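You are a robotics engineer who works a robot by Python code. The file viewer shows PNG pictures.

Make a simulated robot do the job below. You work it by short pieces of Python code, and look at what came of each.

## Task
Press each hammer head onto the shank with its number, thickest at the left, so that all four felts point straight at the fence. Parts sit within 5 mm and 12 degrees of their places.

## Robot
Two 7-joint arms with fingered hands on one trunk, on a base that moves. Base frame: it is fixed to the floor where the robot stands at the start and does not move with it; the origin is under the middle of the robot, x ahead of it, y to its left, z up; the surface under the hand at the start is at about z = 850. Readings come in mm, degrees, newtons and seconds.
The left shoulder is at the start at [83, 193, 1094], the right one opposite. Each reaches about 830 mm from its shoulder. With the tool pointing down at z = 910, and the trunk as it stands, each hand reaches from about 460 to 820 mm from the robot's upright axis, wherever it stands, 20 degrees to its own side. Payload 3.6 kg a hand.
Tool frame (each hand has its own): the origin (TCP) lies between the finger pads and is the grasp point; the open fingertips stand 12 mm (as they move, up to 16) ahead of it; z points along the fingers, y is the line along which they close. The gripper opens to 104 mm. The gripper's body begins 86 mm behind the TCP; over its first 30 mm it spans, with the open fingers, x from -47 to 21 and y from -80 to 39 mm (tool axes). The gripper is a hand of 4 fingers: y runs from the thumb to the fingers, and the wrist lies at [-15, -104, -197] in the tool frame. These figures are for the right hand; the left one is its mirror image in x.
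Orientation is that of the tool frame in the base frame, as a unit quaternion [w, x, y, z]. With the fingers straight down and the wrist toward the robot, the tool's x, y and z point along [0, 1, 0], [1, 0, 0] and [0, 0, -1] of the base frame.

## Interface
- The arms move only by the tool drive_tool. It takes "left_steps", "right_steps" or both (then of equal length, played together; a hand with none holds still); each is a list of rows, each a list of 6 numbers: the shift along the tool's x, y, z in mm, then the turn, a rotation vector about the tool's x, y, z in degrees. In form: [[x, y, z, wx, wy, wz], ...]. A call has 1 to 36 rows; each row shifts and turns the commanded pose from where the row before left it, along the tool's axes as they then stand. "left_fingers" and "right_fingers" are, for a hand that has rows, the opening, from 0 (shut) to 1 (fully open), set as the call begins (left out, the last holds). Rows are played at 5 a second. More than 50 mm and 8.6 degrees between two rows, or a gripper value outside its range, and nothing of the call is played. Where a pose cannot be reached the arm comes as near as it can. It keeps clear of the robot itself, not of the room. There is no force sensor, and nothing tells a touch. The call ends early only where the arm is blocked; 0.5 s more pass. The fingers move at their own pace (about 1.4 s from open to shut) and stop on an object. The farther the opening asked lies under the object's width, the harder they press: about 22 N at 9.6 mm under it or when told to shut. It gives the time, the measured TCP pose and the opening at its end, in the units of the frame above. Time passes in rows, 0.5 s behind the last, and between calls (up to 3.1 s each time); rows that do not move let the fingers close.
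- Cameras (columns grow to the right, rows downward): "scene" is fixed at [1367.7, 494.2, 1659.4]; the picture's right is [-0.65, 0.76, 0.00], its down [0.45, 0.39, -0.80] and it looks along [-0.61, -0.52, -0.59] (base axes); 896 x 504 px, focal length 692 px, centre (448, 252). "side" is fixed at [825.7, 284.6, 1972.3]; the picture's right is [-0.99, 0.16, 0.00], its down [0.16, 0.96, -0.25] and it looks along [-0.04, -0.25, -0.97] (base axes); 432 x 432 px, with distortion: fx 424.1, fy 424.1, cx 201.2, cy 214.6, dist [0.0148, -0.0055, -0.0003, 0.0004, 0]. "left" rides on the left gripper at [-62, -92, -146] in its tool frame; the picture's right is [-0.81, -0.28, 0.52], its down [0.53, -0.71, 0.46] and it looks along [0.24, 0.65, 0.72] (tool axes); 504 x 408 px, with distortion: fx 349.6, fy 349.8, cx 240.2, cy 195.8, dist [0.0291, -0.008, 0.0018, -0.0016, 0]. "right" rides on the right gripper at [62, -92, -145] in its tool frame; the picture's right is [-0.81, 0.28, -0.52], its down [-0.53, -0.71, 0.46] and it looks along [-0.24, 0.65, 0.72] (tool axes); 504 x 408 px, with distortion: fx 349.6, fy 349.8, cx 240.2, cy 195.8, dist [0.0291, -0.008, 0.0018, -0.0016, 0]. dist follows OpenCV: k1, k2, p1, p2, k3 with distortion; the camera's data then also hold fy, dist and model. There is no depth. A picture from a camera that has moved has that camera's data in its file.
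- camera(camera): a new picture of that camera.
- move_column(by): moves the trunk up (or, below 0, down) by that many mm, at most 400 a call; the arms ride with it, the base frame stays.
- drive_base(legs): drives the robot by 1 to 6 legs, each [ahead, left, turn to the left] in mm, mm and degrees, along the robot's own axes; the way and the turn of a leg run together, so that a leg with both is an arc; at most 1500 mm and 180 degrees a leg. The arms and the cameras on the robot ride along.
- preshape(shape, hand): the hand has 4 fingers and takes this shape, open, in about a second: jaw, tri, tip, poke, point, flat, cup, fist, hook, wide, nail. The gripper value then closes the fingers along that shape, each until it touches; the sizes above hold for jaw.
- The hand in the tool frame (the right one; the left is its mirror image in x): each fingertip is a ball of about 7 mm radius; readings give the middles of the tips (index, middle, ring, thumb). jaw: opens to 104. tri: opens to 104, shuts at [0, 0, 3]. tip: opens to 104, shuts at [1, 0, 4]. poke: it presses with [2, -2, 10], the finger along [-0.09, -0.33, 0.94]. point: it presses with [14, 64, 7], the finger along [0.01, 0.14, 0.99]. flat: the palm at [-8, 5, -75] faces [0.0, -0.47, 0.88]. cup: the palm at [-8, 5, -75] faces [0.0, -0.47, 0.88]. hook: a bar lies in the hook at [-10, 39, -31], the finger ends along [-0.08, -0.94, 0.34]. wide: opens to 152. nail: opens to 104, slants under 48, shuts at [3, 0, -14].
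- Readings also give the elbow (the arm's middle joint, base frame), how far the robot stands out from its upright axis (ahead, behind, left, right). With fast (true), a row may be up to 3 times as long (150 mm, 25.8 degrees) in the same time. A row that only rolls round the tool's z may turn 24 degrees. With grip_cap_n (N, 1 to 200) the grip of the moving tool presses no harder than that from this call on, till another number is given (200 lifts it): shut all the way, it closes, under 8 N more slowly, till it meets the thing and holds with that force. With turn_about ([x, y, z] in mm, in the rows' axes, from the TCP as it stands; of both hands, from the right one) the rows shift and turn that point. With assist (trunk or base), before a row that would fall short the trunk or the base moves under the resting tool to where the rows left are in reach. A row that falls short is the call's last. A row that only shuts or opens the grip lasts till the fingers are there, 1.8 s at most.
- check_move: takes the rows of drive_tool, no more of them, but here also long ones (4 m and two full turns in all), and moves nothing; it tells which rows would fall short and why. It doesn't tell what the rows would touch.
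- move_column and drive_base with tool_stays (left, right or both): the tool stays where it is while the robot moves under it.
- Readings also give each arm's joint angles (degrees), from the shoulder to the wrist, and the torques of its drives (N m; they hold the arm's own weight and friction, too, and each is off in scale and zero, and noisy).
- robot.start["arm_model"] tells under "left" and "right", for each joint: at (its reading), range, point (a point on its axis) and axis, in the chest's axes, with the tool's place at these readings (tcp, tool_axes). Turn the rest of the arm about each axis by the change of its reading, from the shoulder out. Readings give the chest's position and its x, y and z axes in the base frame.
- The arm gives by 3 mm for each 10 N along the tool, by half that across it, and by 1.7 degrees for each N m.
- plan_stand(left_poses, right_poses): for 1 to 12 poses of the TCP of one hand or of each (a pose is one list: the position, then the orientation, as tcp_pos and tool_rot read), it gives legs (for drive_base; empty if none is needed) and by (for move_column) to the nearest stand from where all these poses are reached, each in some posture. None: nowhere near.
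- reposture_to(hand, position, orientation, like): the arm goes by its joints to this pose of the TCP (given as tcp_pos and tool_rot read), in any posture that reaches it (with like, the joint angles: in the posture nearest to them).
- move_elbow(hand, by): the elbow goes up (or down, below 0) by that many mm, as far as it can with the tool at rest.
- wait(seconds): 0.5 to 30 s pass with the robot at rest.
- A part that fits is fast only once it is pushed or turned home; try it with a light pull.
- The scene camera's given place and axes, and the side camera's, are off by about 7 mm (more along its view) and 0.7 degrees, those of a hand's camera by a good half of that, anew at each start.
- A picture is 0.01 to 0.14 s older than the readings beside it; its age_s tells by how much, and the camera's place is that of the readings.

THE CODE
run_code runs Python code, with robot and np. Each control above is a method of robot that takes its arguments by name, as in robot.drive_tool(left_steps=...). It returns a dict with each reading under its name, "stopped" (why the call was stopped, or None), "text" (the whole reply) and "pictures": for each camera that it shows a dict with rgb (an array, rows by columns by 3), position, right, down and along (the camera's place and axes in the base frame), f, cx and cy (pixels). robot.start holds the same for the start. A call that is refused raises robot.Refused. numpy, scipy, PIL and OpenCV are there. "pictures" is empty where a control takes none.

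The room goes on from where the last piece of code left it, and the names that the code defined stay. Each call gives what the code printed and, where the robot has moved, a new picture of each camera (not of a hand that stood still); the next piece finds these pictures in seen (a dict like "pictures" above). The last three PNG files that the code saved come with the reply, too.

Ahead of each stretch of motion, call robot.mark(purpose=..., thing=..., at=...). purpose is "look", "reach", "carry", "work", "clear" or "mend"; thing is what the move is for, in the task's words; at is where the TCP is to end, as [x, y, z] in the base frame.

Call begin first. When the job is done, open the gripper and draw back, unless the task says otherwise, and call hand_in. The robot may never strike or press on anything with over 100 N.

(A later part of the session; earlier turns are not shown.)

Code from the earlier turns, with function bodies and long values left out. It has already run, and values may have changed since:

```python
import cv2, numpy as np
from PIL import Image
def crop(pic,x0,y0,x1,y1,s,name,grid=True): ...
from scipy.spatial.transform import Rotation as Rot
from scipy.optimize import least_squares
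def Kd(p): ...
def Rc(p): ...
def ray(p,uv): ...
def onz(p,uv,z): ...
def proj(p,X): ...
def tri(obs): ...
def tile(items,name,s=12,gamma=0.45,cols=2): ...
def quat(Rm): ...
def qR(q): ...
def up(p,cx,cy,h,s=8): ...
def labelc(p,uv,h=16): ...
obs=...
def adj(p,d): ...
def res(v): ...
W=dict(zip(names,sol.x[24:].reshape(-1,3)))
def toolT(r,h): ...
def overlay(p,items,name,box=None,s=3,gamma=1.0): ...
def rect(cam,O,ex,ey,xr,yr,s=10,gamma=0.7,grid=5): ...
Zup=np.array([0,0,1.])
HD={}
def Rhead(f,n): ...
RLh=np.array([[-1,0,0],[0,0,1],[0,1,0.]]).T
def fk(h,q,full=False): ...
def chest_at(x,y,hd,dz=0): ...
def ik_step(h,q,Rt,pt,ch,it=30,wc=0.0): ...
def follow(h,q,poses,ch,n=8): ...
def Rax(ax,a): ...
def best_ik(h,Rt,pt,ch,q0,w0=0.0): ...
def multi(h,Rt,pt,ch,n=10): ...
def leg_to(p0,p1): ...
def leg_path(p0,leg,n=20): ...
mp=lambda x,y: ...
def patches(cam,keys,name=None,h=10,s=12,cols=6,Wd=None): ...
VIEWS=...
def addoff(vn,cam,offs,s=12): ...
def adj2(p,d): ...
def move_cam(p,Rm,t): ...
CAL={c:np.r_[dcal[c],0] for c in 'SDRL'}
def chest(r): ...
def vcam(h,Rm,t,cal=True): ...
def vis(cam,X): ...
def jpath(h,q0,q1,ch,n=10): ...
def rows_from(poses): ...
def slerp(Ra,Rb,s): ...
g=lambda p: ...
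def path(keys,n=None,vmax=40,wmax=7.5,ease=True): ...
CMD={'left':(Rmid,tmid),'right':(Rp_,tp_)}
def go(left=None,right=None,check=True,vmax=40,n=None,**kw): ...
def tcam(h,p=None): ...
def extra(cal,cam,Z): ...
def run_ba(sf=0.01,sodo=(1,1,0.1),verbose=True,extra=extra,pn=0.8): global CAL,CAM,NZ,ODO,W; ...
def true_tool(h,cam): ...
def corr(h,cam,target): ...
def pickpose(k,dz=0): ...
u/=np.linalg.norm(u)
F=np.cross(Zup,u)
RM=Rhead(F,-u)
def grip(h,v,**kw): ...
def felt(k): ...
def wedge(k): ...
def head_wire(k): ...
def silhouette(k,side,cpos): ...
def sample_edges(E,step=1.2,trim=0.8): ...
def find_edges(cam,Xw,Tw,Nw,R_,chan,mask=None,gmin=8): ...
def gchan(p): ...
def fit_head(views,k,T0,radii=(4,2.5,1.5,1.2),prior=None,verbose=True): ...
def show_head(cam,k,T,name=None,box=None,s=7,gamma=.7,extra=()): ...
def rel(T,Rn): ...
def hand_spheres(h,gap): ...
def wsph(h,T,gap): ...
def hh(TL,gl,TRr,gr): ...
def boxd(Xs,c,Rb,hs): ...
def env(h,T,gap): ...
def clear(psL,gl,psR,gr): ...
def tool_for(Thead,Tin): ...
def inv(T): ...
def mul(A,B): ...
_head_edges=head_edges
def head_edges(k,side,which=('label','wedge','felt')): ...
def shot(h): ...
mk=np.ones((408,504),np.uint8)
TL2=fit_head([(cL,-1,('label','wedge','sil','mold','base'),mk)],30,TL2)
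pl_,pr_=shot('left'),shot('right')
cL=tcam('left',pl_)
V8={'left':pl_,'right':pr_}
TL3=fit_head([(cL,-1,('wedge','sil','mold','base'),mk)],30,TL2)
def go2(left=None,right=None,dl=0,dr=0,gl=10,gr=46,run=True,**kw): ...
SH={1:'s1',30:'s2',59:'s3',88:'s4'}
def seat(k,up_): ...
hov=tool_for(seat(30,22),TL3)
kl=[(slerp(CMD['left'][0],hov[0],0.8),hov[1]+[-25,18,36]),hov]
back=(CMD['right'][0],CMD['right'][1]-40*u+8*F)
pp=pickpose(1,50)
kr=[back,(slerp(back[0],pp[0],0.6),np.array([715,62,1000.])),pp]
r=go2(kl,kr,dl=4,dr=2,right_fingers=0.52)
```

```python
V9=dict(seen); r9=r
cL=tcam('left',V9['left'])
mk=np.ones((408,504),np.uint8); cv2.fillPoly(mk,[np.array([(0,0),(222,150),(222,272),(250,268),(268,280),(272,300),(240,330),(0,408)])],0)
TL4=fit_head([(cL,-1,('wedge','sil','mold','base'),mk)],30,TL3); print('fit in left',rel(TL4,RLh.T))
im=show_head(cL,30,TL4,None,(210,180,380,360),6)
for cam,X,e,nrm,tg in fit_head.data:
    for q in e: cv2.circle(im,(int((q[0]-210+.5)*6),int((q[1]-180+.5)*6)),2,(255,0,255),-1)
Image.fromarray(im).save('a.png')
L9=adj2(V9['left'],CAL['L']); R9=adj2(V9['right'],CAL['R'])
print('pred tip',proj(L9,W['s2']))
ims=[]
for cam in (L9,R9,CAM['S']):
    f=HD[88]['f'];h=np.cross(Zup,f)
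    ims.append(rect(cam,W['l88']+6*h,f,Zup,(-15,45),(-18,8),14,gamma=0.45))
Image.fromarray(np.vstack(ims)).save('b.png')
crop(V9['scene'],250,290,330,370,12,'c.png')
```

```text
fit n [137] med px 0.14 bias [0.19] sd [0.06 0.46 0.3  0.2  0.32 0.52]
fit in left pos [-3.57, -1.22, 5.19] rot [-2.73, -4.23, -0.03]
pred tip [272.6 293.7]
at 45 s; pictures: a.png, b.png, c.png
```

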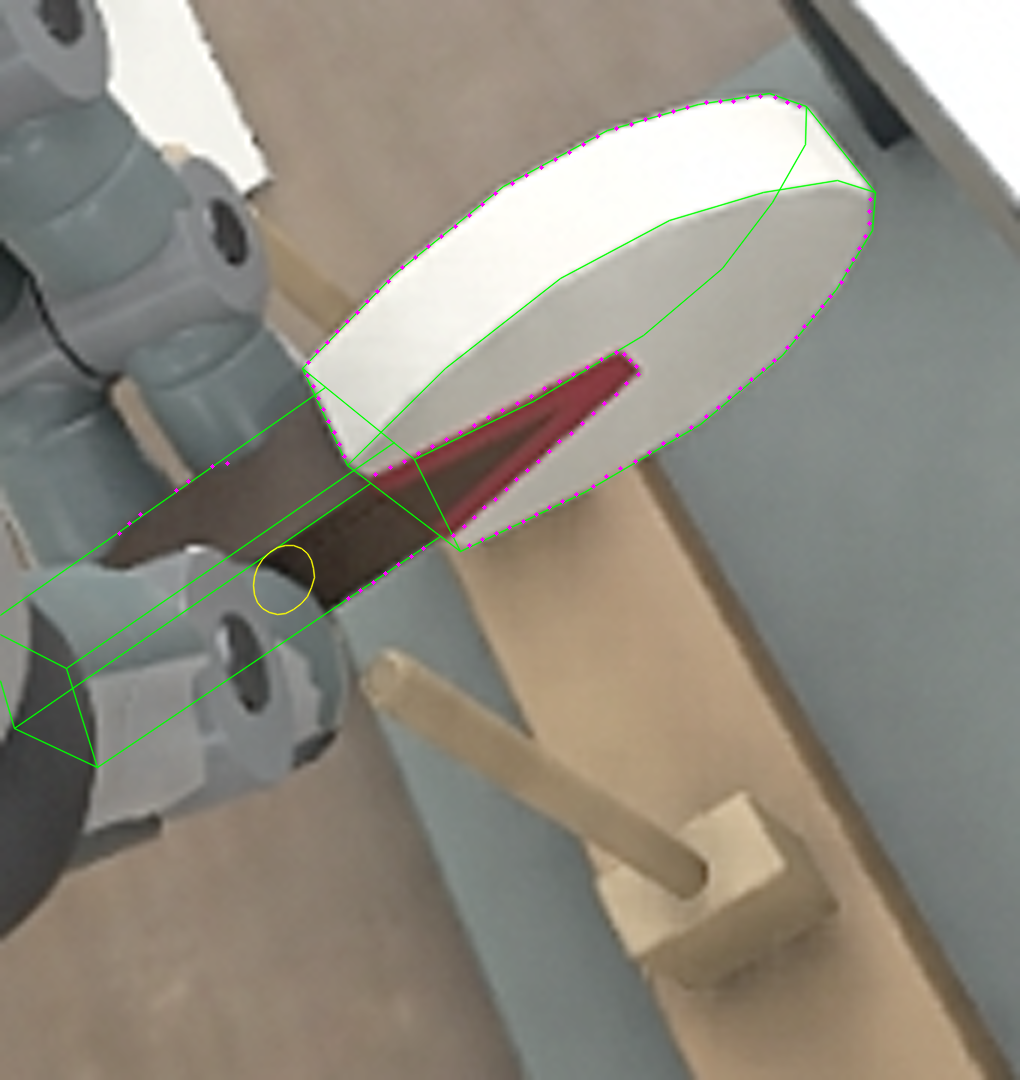

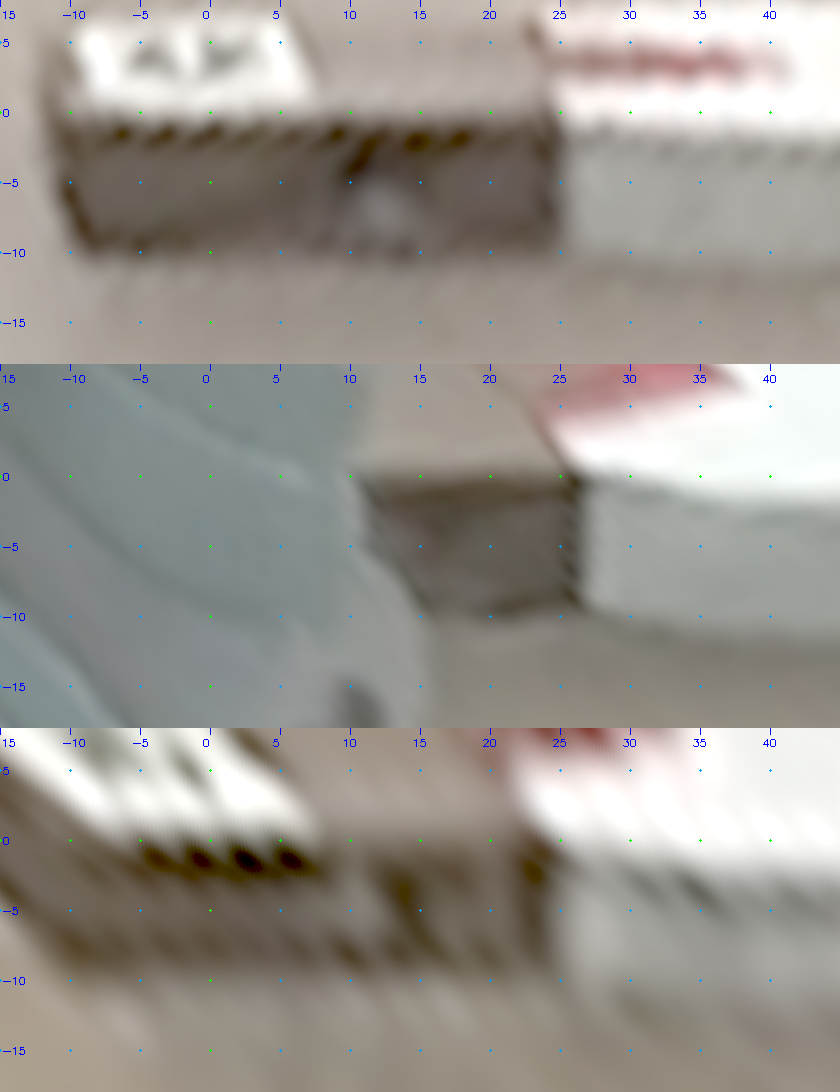

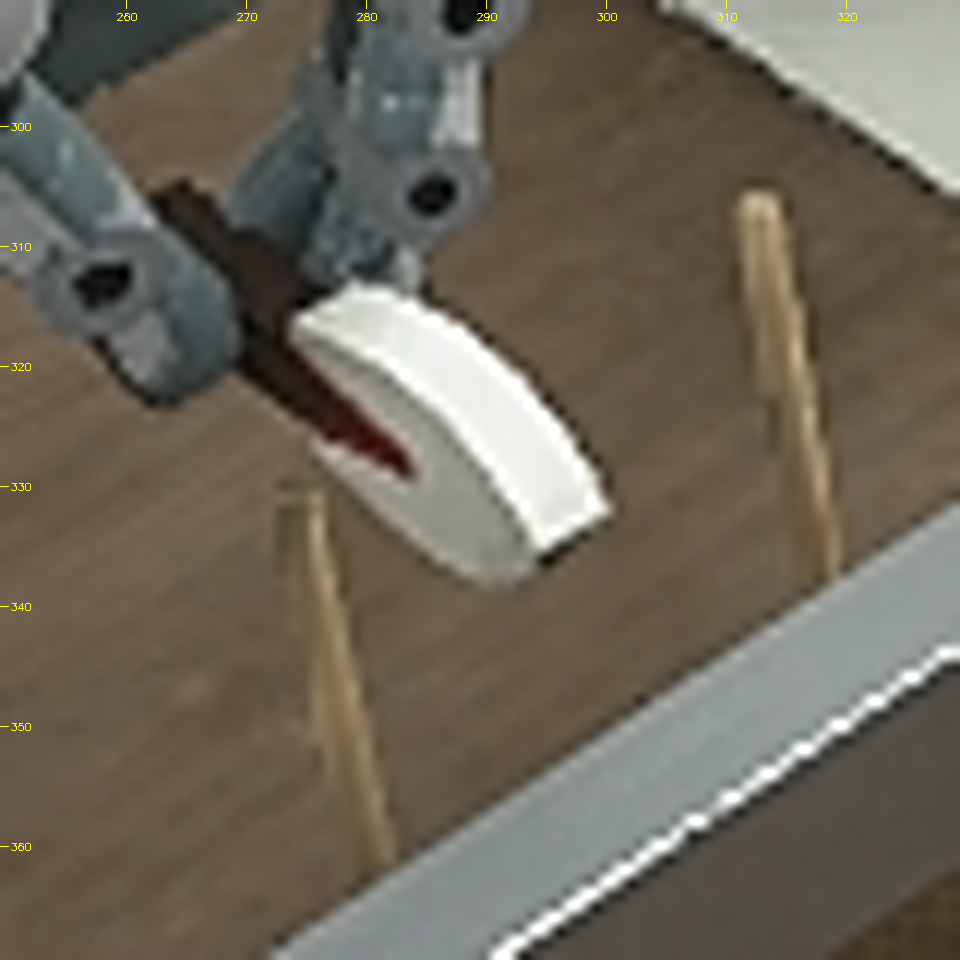

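```python
VIEWS['L9']=dict(p=V9['left'],cam='L',post=True); VIEWS['R9']=dict(p=V9['right'],cam='R',post=True)
obs['s2']['L9']=(274.2,292.8)
for k in ('l1','l88','l59'):
    try:
        n=labelc(L9,proj(L9,W[k]),10); print(k,np.array(n)-proj(L9,W[k]))
    except Exception as ex: print(k,ex)
obs['l1']['R9']=labelc(R9,proj(R9,W['l1']),24); print(np.array(obs['l1']['R9'])-proj(R9,W['l1']))
patches(L9,['f--','f-+','e-','e+','l1','l88','l59','g-','s2','s1','c--'],'a.png');patches(R9,['e-','g-','g+','l59'],'b.png')
def shank_wire(cam,tip,rs=2.8,rt=2.0,ch_=1.2,Ln=80):
    tt=np.linspace(0,2*np.pi,32); c=np.c_[np.cos(tt),np.sin(tt),0*tt]; v=tip-cam['position']; sd=np.cross(v,Zup); sd/=np.linalg.norm(sd)
    return [('line',cam,tip+rt*c,(0,255,0)),('line',cam,tip+rs*c-[0,0,ch_],(0,255,255))]+[('line',cam,np.array([tip+s*rs*sd-[0,0,ch_],tip+s*rs*sd-[0,0,Ln]]),(0,255,255)) for s in (1,-1)]
ims=[]
for cam,key,vn in ((CAM['L5'],'s2','L5'),(CAM['L5'],'s3','L5'),(CAM['L3'],'s1','L3'),(L9,'s2','L9')):
    uv=obs[key][vn]; tip=onz(cam,uv,W[key][2]); x,y=int(uv[0]),min(int(uv[1]),396); box=(x-11,y-11,x+11,y+11)
    ims.append(np.vstack([overlay(cam,[],None,box,16,.8),overlay(cam,shank_wire(cam,tip),None,box,16,.8)]))
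Image.fromarray(np.hstack(ims)).save('c.png')
```

```text
l1 [ 0.2 -0.2]
l88 [ 0.2 -0.1]
l59 [0.2 0.1]
[-0.7 -1.6]
at 45 s; pictures: a.png, b.png, c.png
```

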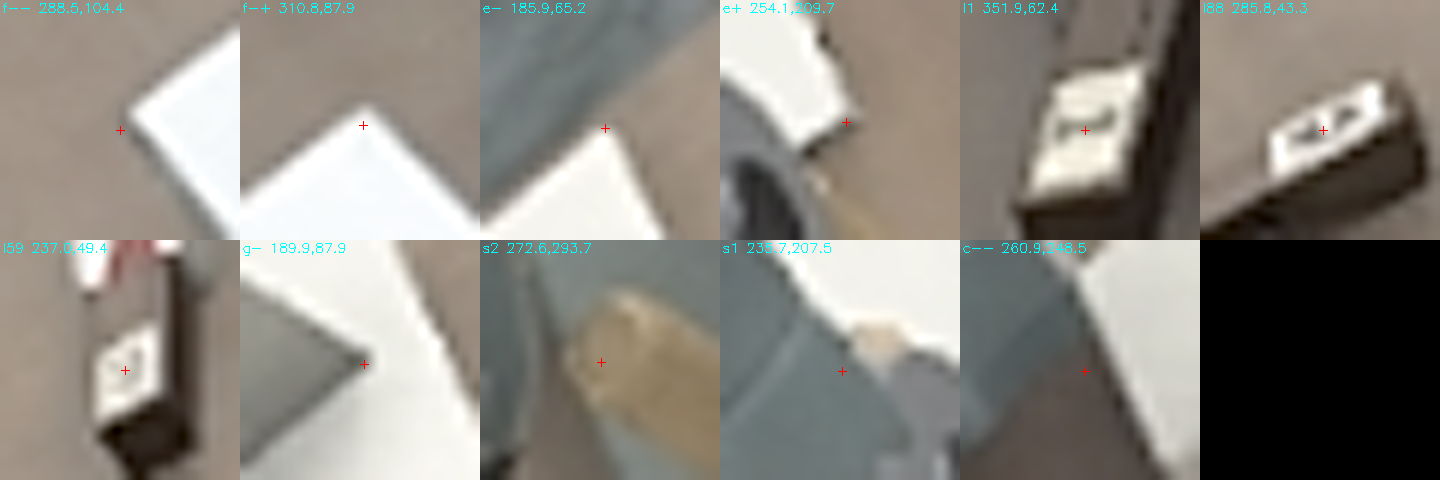

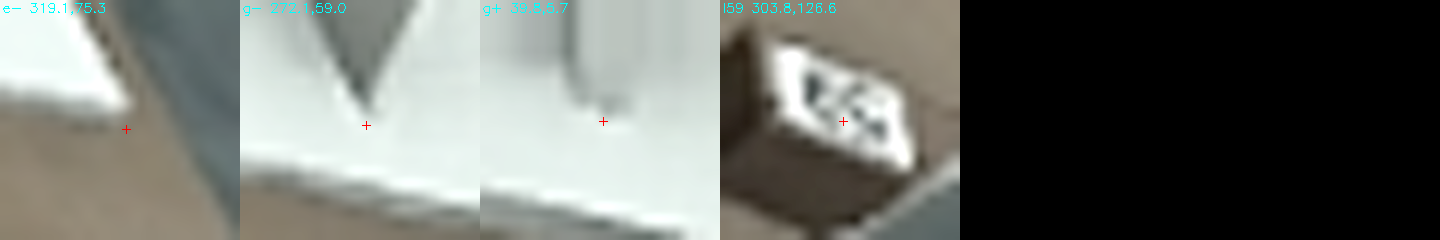

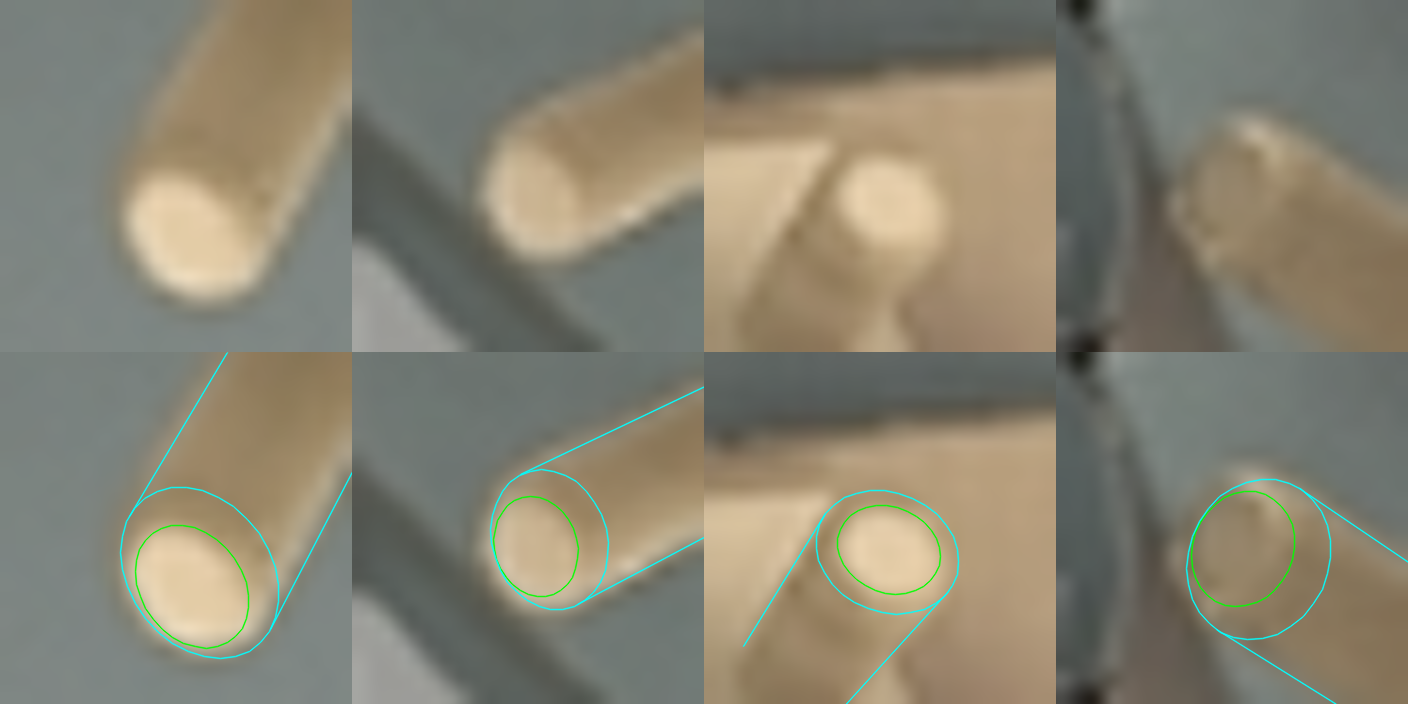

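```python
obs['s2']['L9']=(273.9,292.6)
addoff('L9',L9,{'f--':(8,-15),'f-+':(2,-22),'e-':(2,-7),'e+':(10,0),'g-':(4,-5)})
for k in ('l1','l88','l59'): obs[k]['L9']=labelc(L9,proj(L9,W[k]),10)
addoff('R9',R9,{'e-':(5,-25),'g-':(0,-14)}); obs['l59']['R9']=labelc(R9,proj(R9,W['l59']),12)
run_ba(verbose=False)
with np.printoptions(precision=2):
    print(NZ['L9'],NZ['R9'],W['s1'],W['s2'],W['s3'],W['s4'],W['l1'],{n:round(float(np.linalg.norm(proj(CAM[n],W['s2'])-uv)),2) for n,uv in obs['s2'].items()})
    Tt=true_tool('left',CAM['L9']); print('true left',Tt[1],'cmd',CMD['left'][1],np.degrees(Rot.from_matrix(Tt[0]@CMD['left'][0].T).as_rotvec()))
    u=W['s4']-W['s1'];u[2]=0;u/=np.linalg.norm(u);F=np.cross(Zup,u); RM=Rhead(F,-u)
    cL=tcam('left',V9['left']); TL4=fit_head([(cL,-1,('wedge','sil','mold','base'),mk)],30,TL4); print(rel(TL4,RLh.T))
    Th=mul(Tt,TL4)
    def mouth(T): return T[1]+6*T[0][:,1]
    def report(T,tip,tag=''):
        m=mouth(T)-tip; print(tag,'mouth-tip (u,F,z)',np.array([m@u,m@F,m[2]]),'rot f,h,n',np.degrees(Rot.from_matrix(RM.T@T[0]).as_rotvec()))
    report(Th,W['s2'],'left only')
    def withimg(c,p): q=dict(c); q['rgb']=p['rgb']; return q
    cS=withimg(CAM['S'],V9['scene']); cD=withimg(CAM['D'],V9['side'])
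    Th2=fit_head([(CAM['L9'],-1,('wedge','sil','mold','base'),mk),(cS,-1,('sil',),None)],30,Th,radii=(1.5,1.2,1)); report(Th2,W['s2'],'left+scene')
a=overlay(cS,[('line',cS,w@Th[0].T+Th[1],(0,255,0)) for w in head_wire(30)]+shank_wire(cS,W['s2'],3,2.2,1.5)+shank_wire(cS,W['s1'],3,2.2,1.5),'a.png',(255,298,325,365),14,.7)
a=overlay(cD,[('line',cD,w@Th[0].T+Th[1],(0,255,0)) for w in head_wire(30)]+shank_wire(cD,W['s3'],3,2.2,1.5)+shank_wire(cD,W['s1'],3,2.2,1.5),'b.png',(66,135,140,182),14,.7)
```

```text
cost 60.526392839183046 odo [ 0.64 -0.53  0.02] [0.79 0.72 0.04]
S [  1.49   4.36 -23.12   0.17   0.02  -0.72   0.  ] [2.24 1.86 1.48 0.09 0.11 0.08 0.01]
D [ 3.72 -2.81  8.39  0.08 -0.07 -0.29  0.  ] [2.49 2.87 1.36 0.15 0.12 0.1  0.01]
R [ -3.09  -0.95 -11.49   0.04   0.     0.08   0.  ] [0.47 0.47 0.89 0.08 0.07 0.08 0.01]
L [ 1.16 -2.46  7.96 -0.05  0.17 -0.1  -0.  ] [0.44 0.43 0.7  0.08 0.06 0.08 0.01]
[-0.41  0.41  0.02 -0.02 -0.01 -0.02] [ 0.1   0.71  0.45  0.05  0.01 -0.01] [ 925.05 -153.71  992.57] [ 994.92 -156.2   992.64] [1064.61 -158.91  992.55] [1134.74 -161.84  992.62] [720.77  30.15 861.61] {'S': 0.11, 'D': 0.2, 'R': 0.36, 'L2': 0.36, 'L3': 0.35, 'L5': 0.36, 'L9': 0.18}
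true left [ 993.11 -157.23 1027.1 ] cmd [ 993.79 -158.99 1025.74] [ 0.15 -0.    0.17]
fit n [137] med px 0.15 bias [0.19] sd [0.06 0.46 0.3  0.2  0.32 0.52]
pos [-3.5, -1.37, 5.14] rot [-2.71, -4.25, -0.04]
left only mouth-tip (u,F,z) [-0.3   2.47 23.32] rot f,h,n [-0.75 -0.97 -0.76]
fit n [136, 76] med px 0.18 bias [0.24 0.11] sd [0.06 0.47 0.3  0.2  0.32 0.53]
left+scene mouth-tip (u,F,z) [ 0.01  2.56 23.79] rot f,h,n [-0.59 -0.85 -0.93]
at 45 s; pictures: a.png, b.png
```

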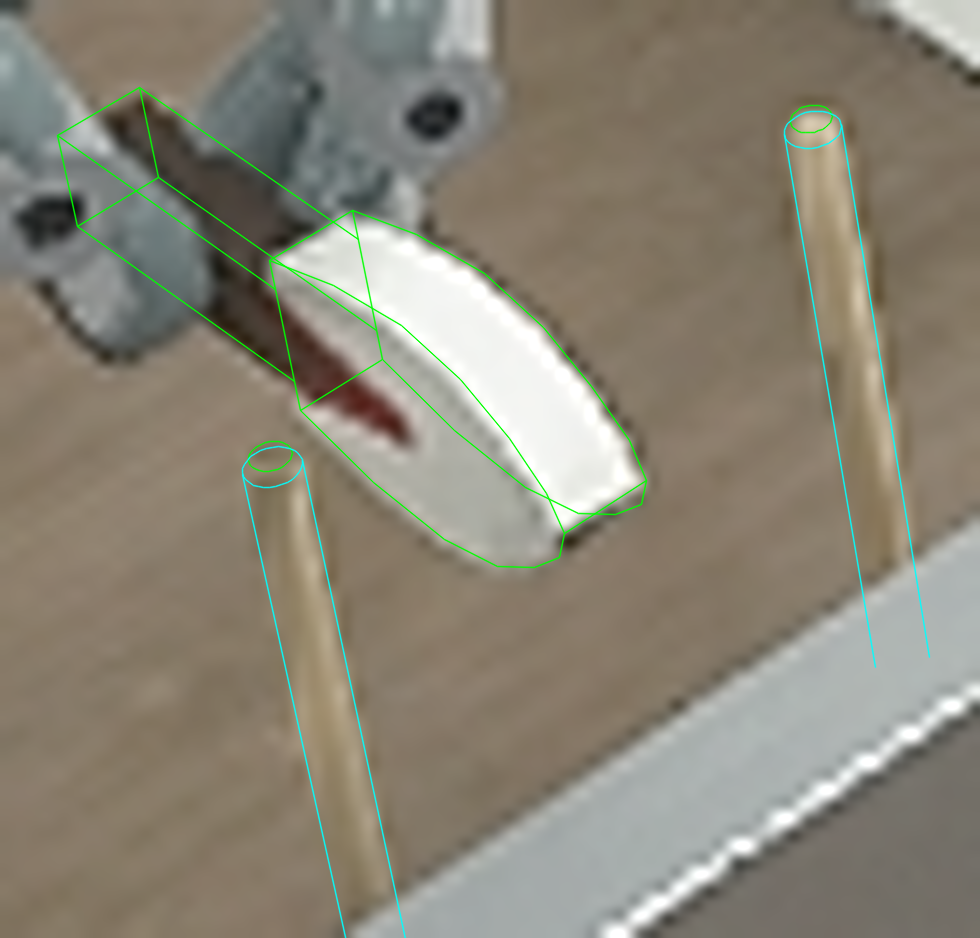

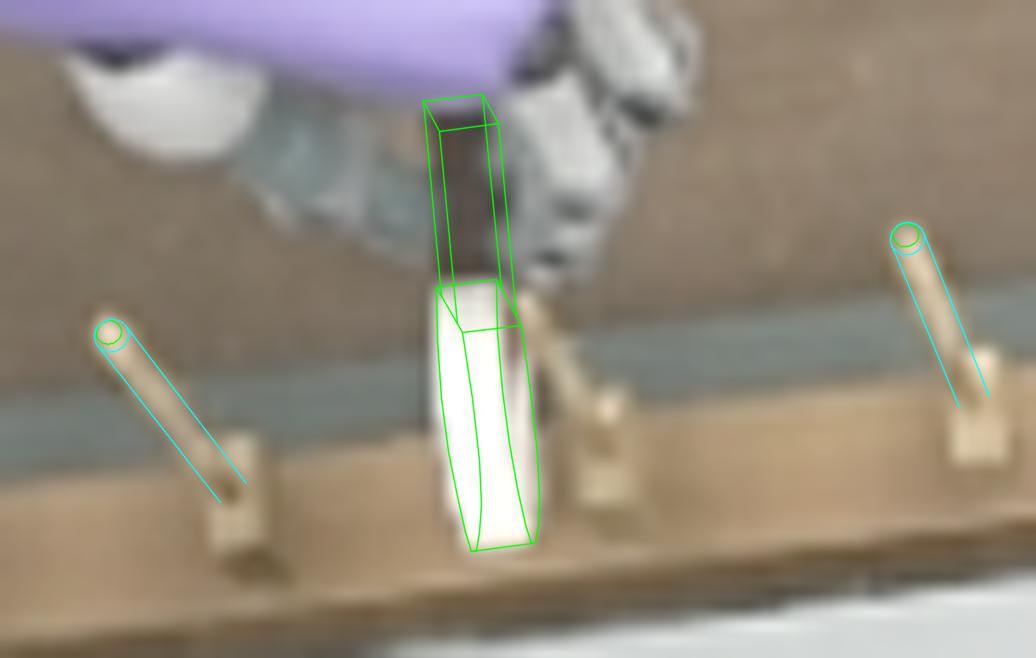

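```python
c5=lambda x,y:(x/8+234.5,y/8+279.5); c9=lambda x,y:(x/6+209.5,y/6+179.5)
Rj=np.stack([u,F,Zup],1)
for a,b in (((1028,493),(638,960)),((1136,549),(596,879)),((1040,742),(745,793)),((944,675),(785,868)),((1072,438),(690,992))):
    X,e=tri([(CAM['L5'],c5(*a)),(CAM['L9'],c9(*b))]); print(Rj.T@(X-W['s2']),e)
with np.printoptions(precision=2):
    for k in ('s1','s2','s3','s4','f--','f-+','f+-','f++','p--','p-+','p+-'): print(k,Rj.T@(W[k]-W['s1']))
```

```text
[  5.6  -9.7 -78.5] [0.2, 0.2]
[ -4.9 -10.4 -79.2] [0.1, 0.1]
[ -4.9  10.8 -79.3] [0.1, 0.1]
[  4.9  10.7 -79.2] [0.0, 0.0]
[  5.  -10.5 -98.6] [0.2, 0.2]
s1 [0. 0. 0.]
s2 [69.91  0.22  0.06]
s3 [139.66   0.21  -0.02]
s4 [209.85  -0.     0.04]
f-- [-44.37  70.61   9.58]
f-+ [-44.33  89.55   9.67]
f+- [254.4   69.93   9.55]
f++ [254.25  89.37   9.62]
p-- [ -59.01  -44.37 -129.52]
p-+ [ -58.95   99.51 -129.61]
p+- [ 268.98  -44.36 -129.42]
at 45 s; pictures: none, as the robot has not moved
```

```python
J0=W['s1'].copy(); Rj=np.stack([u,F,Zup],1); TIP={i:J0+u*69.95*(i-1)+0.1*F for i in (1,2,3,4)}
def jig_edges(cpos,i):
    A=np.array; E=[]; x0=69.95*(i-1); c=Rj.T@(cpos-J0)
    E+=[(A([-44.3,70.5,9.6]),A([254.3,70.1,9.6]),'fi'),(A([-44.3,89.5,9.6]),A([254.3,89.4,9.6]),'fo'),(A([-44.3,70.5,9.6]),A([-44.3,89.5,9.6]),'fe')]
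    E+=[(A([-22,-15.,-99]),A([232,-15.,-99]),'r-'),(A([-22,15.,-99]),A([232,15.,-99]),'r+'),(A([-59,-44.4,-129.5]),A([269,-44.4,-129.5]),'p-')]
    q=[(-5,-10.5),(5,-10.5),(5,10.5),(-5,10.5)]
    for j in range(4):
        a,b=q[j],q[(j+1)%4]; E.append((A([x0+a[0],a[1],-79.2]),A([x0+b[0],b[1],-79.2]),'b%d'%j))
    v=A([x0,0,0])-c; sd=np.cross(v,Zup); sd/=np.linalg.norm(sd)
    for s in (1,-1): E.append((A([x0,.1,-3])+s*2.95*sd,A([x0,.1,-70])+s*2.95*sd,'k%d'%s))
    return E
def make_ref(cam,i,mask):
    """edge samples of the jig in a calibrated picture; keeps each sample's own offset so that model errors cancel"""
    out=[]
    rgb=cam['rgb'].astype(np.float32); chans={'g':rgb[...,1],'c':2*(rgb[...,0]-rgb[...,2])}
    for a,b,tag in jig_edges(cam['position'],i):
        a,b=J0+Rj@a,J0+Rj@b; L=np.linalg.norm(b-a); d=(b-a)/L; X=a+np.outer(np.arange(1.2,L-1.1,1.5 if L<100 else 3),d)
        cc=(X-cam['position'])@Rc(cam).T; X=X[(cc[:,2]>50)&(np.hypot(cc[:,0],cc[:,1])<1.0*cc[:,2])]
        if len(X)<2: continue
        m=np.cross(d,X.mean(0)-cam['position']); m/=np.linalg.norm(m); best=None
        for cn,chn in chans.items():
            for sg in (1,-1):
                e,nrm,ok,gs=find_edges(cam,X,np.tile(d,(len(X),1)),np.tile(sg*m,(len(X),1)),1.6,chn,mask,gmin=6)
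                if best is None or gs[ok].sum()>best[0]: best=(gs[ok].sum(),cn,sg,e,nrm,ok)
        _,cn,sg,e,nrm,ok=best
        if ok.sum()<3: continue
        off=((e-proj(cam,X))*nrm).sum(1); med=np.median(off[ok]); ok&=np.abs(off-med)<0.6
        out.append(dict(tag=tag,X=X[ok],d=d,m=sg*m,cn=cn,off=med,n=int(ok.sum())))
    return out
def track(cam,ref,mask,radii=(6,3,1.5,1.2),sp=1.0,sr=0.12):
    rgb=cam['rgb'].astype(np.float32); chans={'g':rgb[...,1],'c':2*(rgb[...,0]-rgb[...,2])}; v=np.zeros(6)
    for R_ in radii:
        c=adj(cam,v); dat=[]
        for s in ref:
            n=len(s['X']); e,nrm,ok,gs=find_edges(c,s['X'],np.tile(s['d'],(n,1)),np.tile(s['m'],(n,1)),R_,chans[s['cn']],mask,gmin=6)
            if ok.sum()>1: dat.append((s['X'][ok],e[ok]-nrm[ok]*s['off'],nrm[ok],np.full(ok.sum(),np.sqrt(min(1,12/ok.sum()))),s['tag']))
        X,e,nrm,w=[np.concatenate([d[j] for d in dat]) for j in range(4)]
        sol=least_squares(lambda v:np.r_[((proj(adj(cam,v),X)-e)*nrm).sum(1)*w/0.25,v/[sp,sp,sp,sr,sr,sr]],v,loss='cauchy',f_scale=max(1.5,R_)); v=sol.x
    c=adj(cam,v)
    with np.printoptions(precision=2): print('track',v,'sd',np.sqrt(np.diag(np.linalg.inv(sol.jac.T@sol.jac))),{d[4]:(len(d[0]),round(float(np.median(((np.atleast_2d(proj(c,d[0]))-d[1])*d[2]).sum(1))),2)) for d in dat})
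    return c
def jigmask(k,TLin):
    m=np.ones((408,504),np.uint8); cv2.fillPoly(m,[np.array([(0,125),(105,95),(150,105),(232,172),(258,215),(262,240),(273,285),(270,305),(225,330),(205,348),(150,335),(85,300),(0,408)])],0)
    uv=proj(tcam('left'),np.vstack(head_wire(k))@TLin[0].T+TLin[1]); hm=np.zeros_like(m); cv2.fillConvexPoly(hm,cv2.convexHull(uv.round().astype(np.int32)),1)
    m[cv2.dilate(hm,np.ones((9,9),np.uint8))>0]=0; return m
jm=jigmask(30,TL4); REF=make_ref(CAM['L9'],2,jm); print([(s['tag'],s['n'],s['cn'],round(float(s['off']),2)) for s in REF])
TLin=mul(inv(Tt),Th2); print(rel(TLin,RLh.T))
def move_head(Tnow,Tgoal):
    """commanded tool pose that takes the held head from Tnow to Tgoal"""
    return mul(mul(Tgoal,inv(Tnow)),CMD['left'])
def seat(k,up_): return RM,W[SH[k]]+[0,0,6+up_]
tgt=move_head(Th2,seat(30,3.0)); print(tgt[1]-CMD['left'][1])
r=go(left=[tgt],n=4)
def measure(k,TL0,ref,show=True):
    p=shot('left'); c=track(adj2(p,CAL['L']),ref,jigmask(k,TL0)); cL=tcam('left',p)
    Tn=fit_head([(cL,-1,('wedge','sil','mold','base'),mk)],k,TL0,radii=(3,1.5,1.2)); print('in left',rel(Tn,RLh.T))
    Tt=true_tool('left',c); print('tool-cmd',np.round(Tt[1]-CMD['left'][1],2),np.round(np.degrees(Rot.from_matrix(Tt[0]@CMD['left'][0].T).as_rotvec()),2))
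    Th=mul(Tt,Tn); cS=withimg(CAM['S'],shot('scene'))
    with np.printoptions(precision=2):
        report(Th,W[SH[k]],'left only')
        Th2=fit_head([(c,-1,('wedge','sil','mold','base'),mk),(cS,-1,('sil',),None)],k,Th,radii=(1.5,1.2,1),verbose=False); report(Th2,W[SH[k]],'left+scene n=%d'%len(fit_head.data[1][1]))
    if show:
        show_head(c,k,Th,'a.png',(215,180,375,350),5,extra=shank_wire(c,W[SH[k]],3,2.2,1.5))
        uv=proj(cS,Th[1]+20*Th[0][:,0]).astype(int)
        overlay(cS,[('line',cS,w@Th[0].T+Th[1],(0,255,0)) for w in head_wire(k)]+shank_wire(cS,W[SH[k]],3,2.2,1.5),'b.png',(uv[0]-32,uv[1]-30,uv[0]+32,uv[1]+30),12,.7)
    return c,Tn,Th,Th2
c10,TL5,Th,Th2=measure(30,TL4,REF); print(r['left_joint torques'])
```

```text
[('fi', 62, 'g', 0.45), ('fo', 51, 'g', 0.18), ('fe', 12, 'g', -0.33), ('r-', 26, 'c', 0.12), ('r+', 33, 'g', -1.49), ('p-', 32, 'g', 0.19), ('b0', 6, 'g', 0.12), ('b1', 12, 'g', 0.06), ('b2', 6, 'g', -0.6), ('b3', 8, 'g', -0.1), ('k1', 17, 'c', -0.06), ('k-1', 31, 'c', 0.48)]
pos [-3.61, -1.68, 4.66] rot [-2.55, -4.13, -0.2]
[ -0.1  -2.4 -20.7]
rows 4 stopped None t 46.4 []
left tcp [ 993.2 -161.6 1006.4] cmd [ 993.7 -161.4 1005. ] rot err [-0.  -0.1 -0.2] gap 5.2 q [110.  49. -75.  62. 118. -80. -68.]
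   tips [[-7.7, 8.7, 4.8], [6.9, 7.2, 3.4], [25.3, -3.6, -65.9], [-2.1, -12.7, 1.6]]
track [ 0.17 -0.4  -0.15  0.03 -0.25  0.  ] sd [0.36 0.3  0.08 0.07 0.09 0.02] {'fi': (61, -0.07), 'fo': (50, -0.05), 'fe': (12, 0.04), 'r-': (21, 0.03), 'p-': (28, -0.02), 'b0': (6, -0.03), 'b1': (12, 0.06), 'b2': (6, 0.05), 'b3': (8, 0.01), 'k1': (7, 0.01), 'k-1': (23, 0.02)}
fit n [131] med px 0.15 bias [0.19] sd [0.05 0.54 0.33 0.21 0.33 0.56]
in left pos [-3.74, -1.56, 4.91] rot [-1.79, -5.96, 1.66]
tool-cmd [-1.   0.8  1.2] [ 0.2 -0.1 -0.2]
left only mouth-tip (u,F,z) [-0.52 -1.03  2.67] rot f,h,n [ 0.76 -1.54  1.73]
left+scene n=76 mouth-tip (u,F,z) [ 1.69 -0.91  6.49] rot f,h,n [ 1.78 -2.78  4.47]
[15.73, 1.35, 6.83, 0.93, 0.51, 0.24, 0.12]
at 46 s; pictures: scene, left, side, a.png, b.png
```

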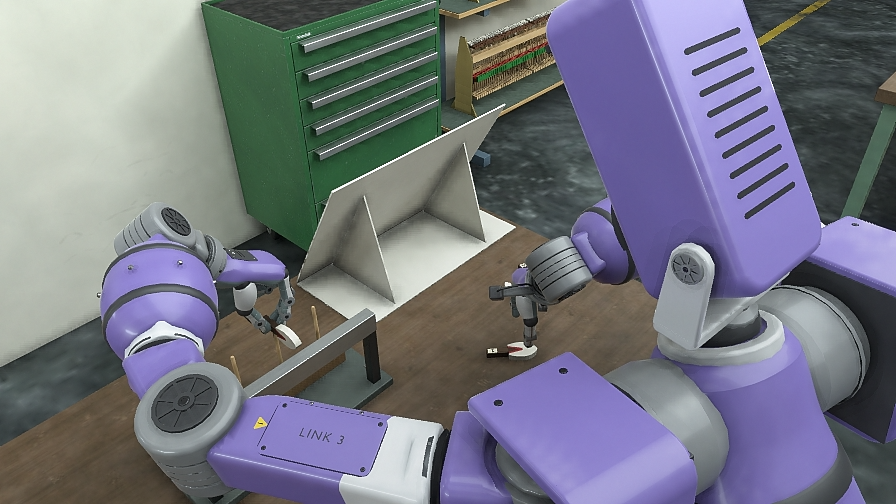

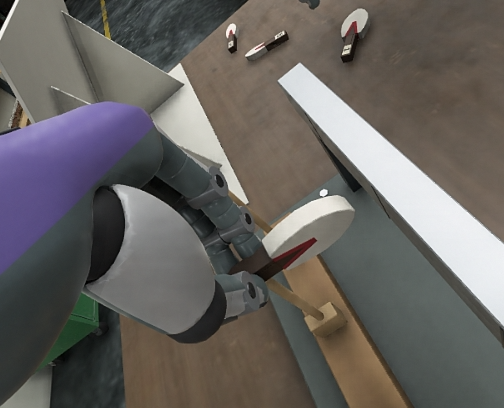

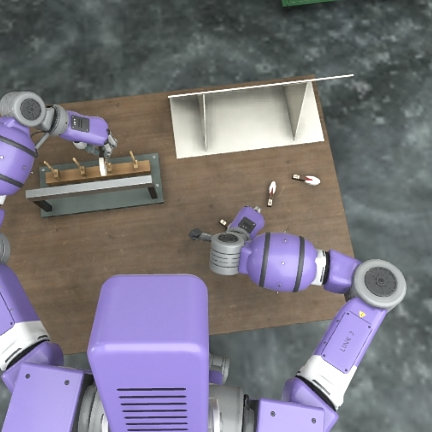

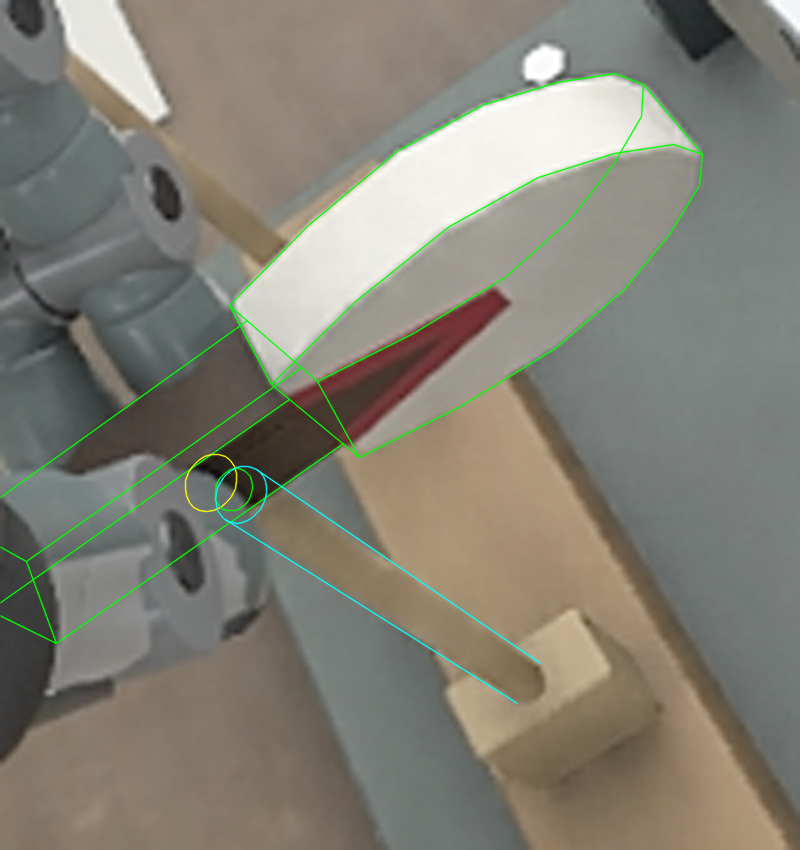

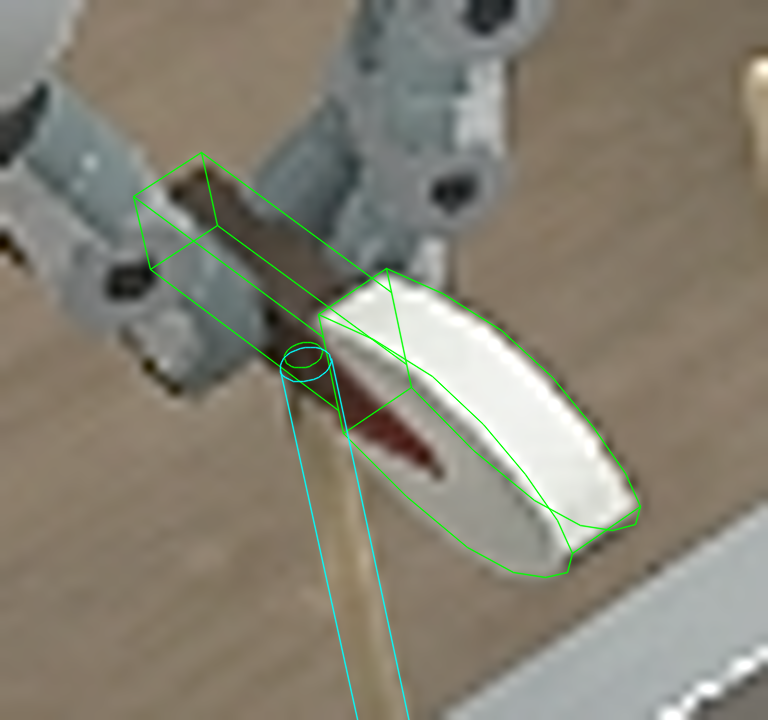

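```python
_sil=silhouette
def silhouette(k,side,cpos):
    E=_sil(k,side,cpos)
    if INNER:
        for a,b,m,tag in _head_edges(k,side,('felt',)):
            v=(cpos-a)/np.linalg.norm(cpos-a)
            if v@(-m)>0.25 and a[1]<=0 and b[1]<0 and m[1]>0.6: E.append((a,b,-m,'inner'))   # lit rim against the shaded face
    return E
INNER=True
def dots(im,box,s,i=0):
    cam,X,e,nrm,tg=fit_head.data[i]
    for q in e: cv2.circle(im,(int((q[0]-box[0]+.5)*s),int((q[1]-box[1]+.5)*s)),2,(255,0,255),-1)
    return im
def resid(T,i=0):
    cam,X,e,nrm,tg=fit_head.data[i]; rr=((proj(cam,X@T[0].T+T[1])-e)*nrm).sum(1)
    return {str(t):(int((tg==t).sum()),round(float(np.median(rr[tg==t])),2),round(float(rr[tg==t].std()),2)) for t in set(tg)}
pA=V9['left']; pB=shot('left'); ims=[]
for p in (V8['left'],pA,pB):
    cL=tcam('left',p); T=fit_head([(cL,-1,('wedge','sil','mold','base'),mk)],30,TL4,radii=(2,1.5,1.2)); print(rel(T,RLh.T),resid(T))
    box=(220,190,365,295); ims.append(dots(show_head(cL,30,T,None,box,5),box,5))
dif=np.stack([pA['rgb'][190:295,220:365,1],pB['rgb'][190:295,220:365,1],pB['rgb'][190:295,220:365,1]],2)
ims.append(cv2.resize(dif,None,fx=5,fy=5,interpolation=cv2.INTER_CUBIC))
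Image.fromarray(np.vstack([np.hstack(ims[:2]),np.hstack(ims[2:])])).save('a.png')
c=track(adj2(pB,CAL['L']),REF,jigmask(30,TL4)); print(c['position']-c10['position'])
```

```text
fit n [161] med px 0.24 bias [0.02] sd [0.07 0.48 0.29 0.14 0.27 0.47]
pos [-2.64, -2.01, 3.54] rot [-0.41, -4.14, 2.52] {'inner': (35, 0.17, 0.19), 'mold': (15, -0.19, 0.22), 'felt': (38, -0.01, 0.32), 'far': (27, 0.32, 0.28), 'base': (8, -0.22, 0.14), 'wedge': (38, -0.43, 0.41)}
fit n [172] med px 0.15 bias [0.13] sd [0.06 0.41 0.26 0.13 0.27 0.46]
pos [-3.44, -1.15, 5.44] rot [-2.42, -3.87, -0.46] {'inner': (35, -0.05, 0.22), 'mold': (14, -0.18, 0.34), 'felt': (38, -0.18, 0.16), 'far': (38, 0.04, 0.13), 'base': (8, -0.44, 0.04), 'wedge': (39, -0.31, 0.37)}
fit n [165] med px 0.14 bias [0.13] sd [0.05 0.46 0.28 0.14 0.26 0.46]
pos [-3.67, -1.34, 5.23] rot [-1.63, -5.75, 1.45] {'inner': (35, -0.07, 0.22), 'mold': (14, -0.13, 0.48), 'felt': (31, -0.2, 0.21), 'far': (38, -0.01, 0.13), 'base': (8, -0.34, 0.06), 'wedge': (39, -0.22, 0.4)}
track [ 0.17 -0.4  -0.16  0.03 -0.25  0.  ] sd [0.36 0.31 0.09 0.07 0.08 0.02] {'fi': (61, -0.08), 'fo': (50, -0.05), 'fe': (12, 0.04), 'r-': (22, 0.02), 'p-': (28, -0.04), 'b0': (6, -0.03), 'b1': (12, 0.06), 'b2': (6, 0.06), 'b3': (8, 0.01), 'k1': (7, -0.1), 'k-1': (23, 0.01)}
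[ 0. -0. -0.]
at 46 s; pictures: a.png
```

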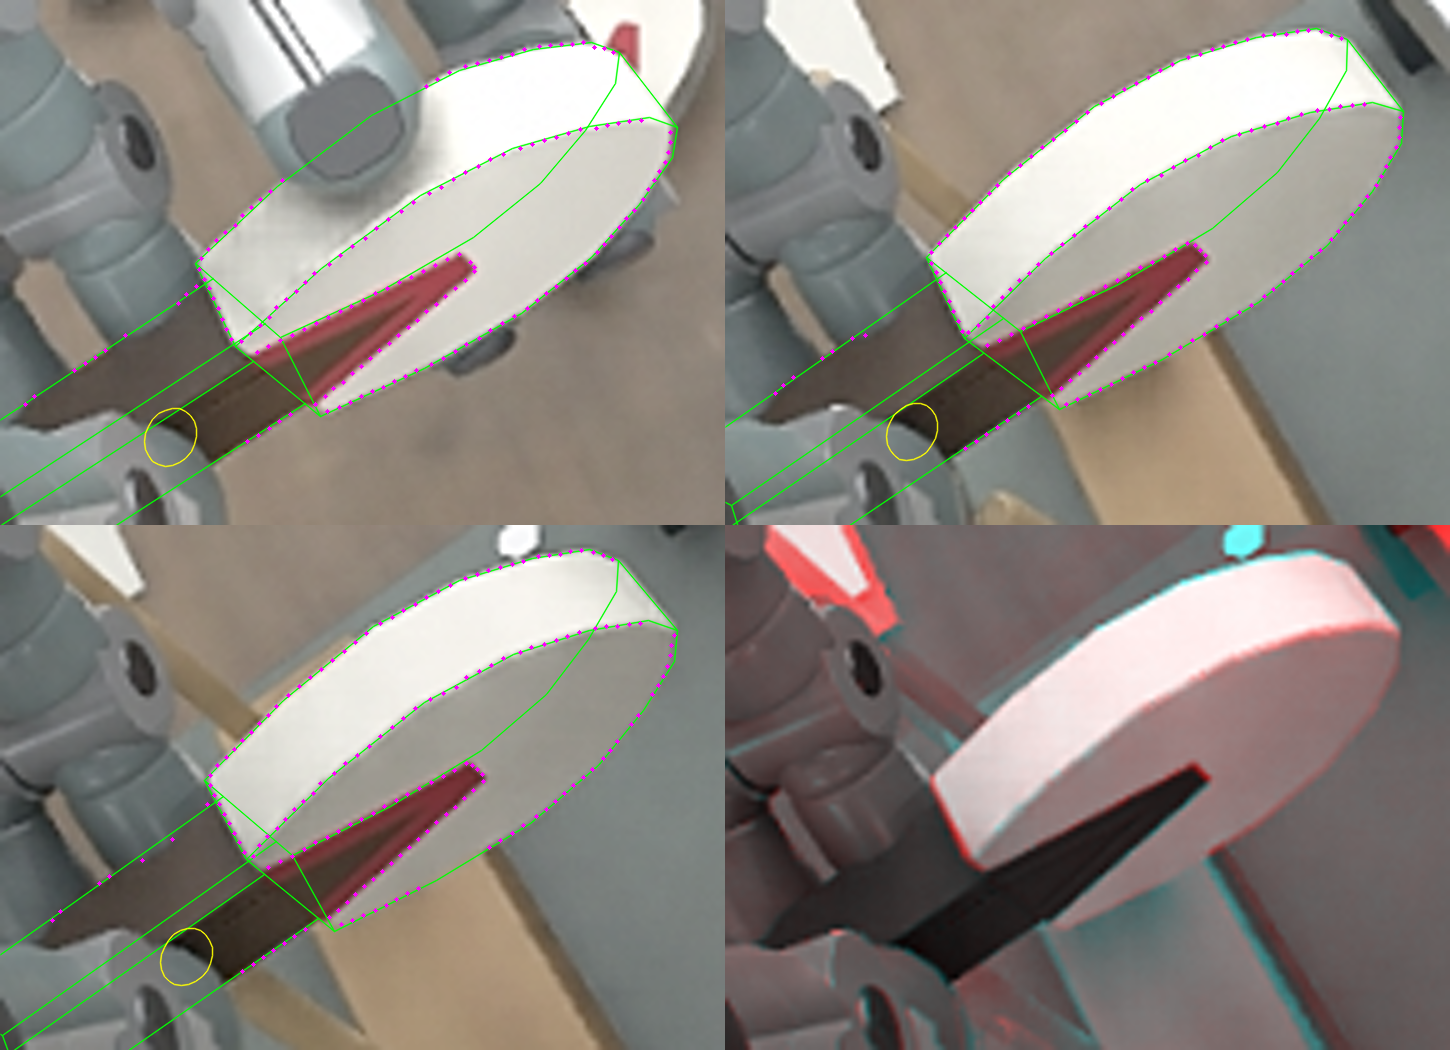

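```python
def steps(h,deltas,**kw):
    Rm,t=CMD[h]; ps=[(Rm,t)]
    for d in deltas: ps.append((Rm,ps[-1][1]+np.array(d,float)))
    rr=robot.drive_tool(**{h+'_steps':rows_from(ps)},**kw); CMD[h]=ps[-1]
    print('t',rr['time'],'stopped',rr['stopped'],'tcp-cmd',np.array(rr[h+'_tcp_pos'])-CMD[h][1],'gap',rr[h+'_finger_gap'],'tips',rr[h+'_fingertips'],'tq',rr[h+'_joint torques'],[l for l in rr['text'].split('\n') if 'short' in l or 'block' in l]); return rr
def in_hand(k,p,TL0,sp=(1.0,0.5,0.6),sr=(1.5,1.2,1.0)):
    pr=lambda R2,t2:np.r_[(t2-TL0[1])/sp*3,np.degrees(Rot.from_matrix(TL0[0].T@R2).as_rotvec())/sr*3]
    return fit_head([(tcam('left',p),-1,('wedge','sil','mold','base'),mk)],k,TL0,radii=(3,1.5,1.2),prior=pr,verbose=False)
def measure(k,TL0,ref,show=True,free=False):
    p=shot('left'); c=track(adj2(p,CAL['L']),ref,jigmask(k,TL0))
    Tn=in_hand(k,p,TL0,*(((3,3,3),(6,6,6)) if free else ())); print('in left',rel(Tn,RLh.T),resid(Tn))
    Tt=true_tool('left',c); print('tool-cmd (u,F,z)',np.round(Rj.T@(Tt[1]-CMD['left'][1]),2),np.round(np.degrees(Rot.from_matrix(Tt[0]@CMD['left'][0].T).as_rotvec()),2))
    Th=mul(Tt,Tn); cS=withimg(CAM['S'],shot('scene')); cD=withimg(CAM['D'],shot('side'))
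    with np.printoptions(precision=2): report(Th,W[SH[k]],'head')
    if show:
        show_head(c,k,Th,'a.png',(215,180,375,350),5,extra=shank_wire(c,W[SH[k]],3,2.2,1.5)); ims=[]
        for cc,hw in ((cS,30),(cD,20)):
            uv=proj(cc,Th[1]+20*Th[0][:,0]).astype(int)
            ims.append(overlay(cc,[('line',cc,w@Th[0].T+Th[1],(0,255,0)) for w in head_wire(k)]+shank_wire(cc,W[SH[k]],3,2.2,1.5),None,(uv[0]-hw,uv[1]-hw,uv[0]+hw,uv[1]+hw),360//hw,.7))
        Image.fromarray(np.hstack(ims)).save('b.png')
    return c,Tn,Th
c10,TL5,Th=measure(30,TLin,REF,show=False)
e=mouth(Th)-W['s2']; e[2]=0; print('lateral',Rj.T@e)
robot.mark(purpose='work',thing='hammer head 30',at=[float(x) for x in CMD['left'][1]-e-[0,0,12]])
r=steps('left',[-e-[0,0,0.7],[0,0,-1.0],[0,0,-1.5],[0,0,-2.0]])
c11,TL6,Th=measure(30,TL5,REF)
```

```text
track [ 0.21 -0.32 -0.19  0.02 -0.24  0.01] sd [0.36 0.3  0.08 0.07 0.08 0.02] {'fi': (61, -0.07), 'fo': (50, -0.05), 'fe': (12, 0.05), 'r-': (22, 0.03), 'p-': (28, -0.01), 'b0': (6, -0.03), 'b1': (12, 0.07), 'b2': (6, 0.06), 'b3': (8, 0.0), 'k1': (7, 0.03), 'k-1': (23, -0.0)}
in left pos [-3.72, -1.62, 4.74] rot [-1.53, -5.89, 1.73] {'inner': (35, -0.11, 0.22), 'mold': (13, -0.09, 0.4), 'felt': (31, -0.22, 0.24), 'far': (38, -0.03, 0.14), 'base': (8, -0.39, 0.08), 'wedge': (39, -0.23, 0.39)}
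tool-cmd (u,F,z) [-1.   0.8  1.2] [ 0.2 -0.1 -0.2]
head mouth-tip (u,F,z) [-0.45 -1.07  2.83] rot f,h,n [ 1.04 -1.48  1.8 ]
lateral [-0.4 -1.1  0. ]
t 47.5 stopped None tcp-cmd [ 0.5 -0.5  1. ] gap 5.3 tips [[-7.7, 8.7, 4.8], [6.9, 7.2, 3.4], [25.3, -3.6, -65.9], [-2.1, -12.7, 1.6]] tq [14.53, 1.53, 5.97, 0.84, 0.27, 0.0, 0.09] []
track [-0.64 -0.32 -0.99 -0.02 -0.18 -0.01] sd [0.38 0.32 0.08 0.07 0.09 0.02] {'fi': (61, -0.05), 'fo': (50, -0.07), 'fe': (12, 0.04), 'r-': (20, -0.03), 'p-': (26, 0.1), 'b0': (6, 0.09), 'b1': (12, 0.13), 'b2': (6, 0.18), 'b3': (8, -0.05), 'k1': (4, 0.15), 'k-1': (19, -0.02)}
in left pos [-3.77, -1.57, 4.52] rot [-1.63, -6.0, 1.4] {'inner': (35, -0.05, 0.2), 'mold': (14, -0.11, 0.44), 'felt': (9, -0.37, 0.07), 'far': (38, -0.02, 0.15), 'base': (8, -0.25, 0.05), 'wedge': (39, -0.22, 0.41)}
tool-cmd (u,F,z) [-1.   0.4  2.2] [ 0.1 -0.  -0.2]
head mouth-tip (u,F,z) [ 0.03 -0.28 -1.16] rot f,h,n [ 0.95 -1.58  1.55]
at 48 s; pictures: scene, left, side, a.png, b.png
```

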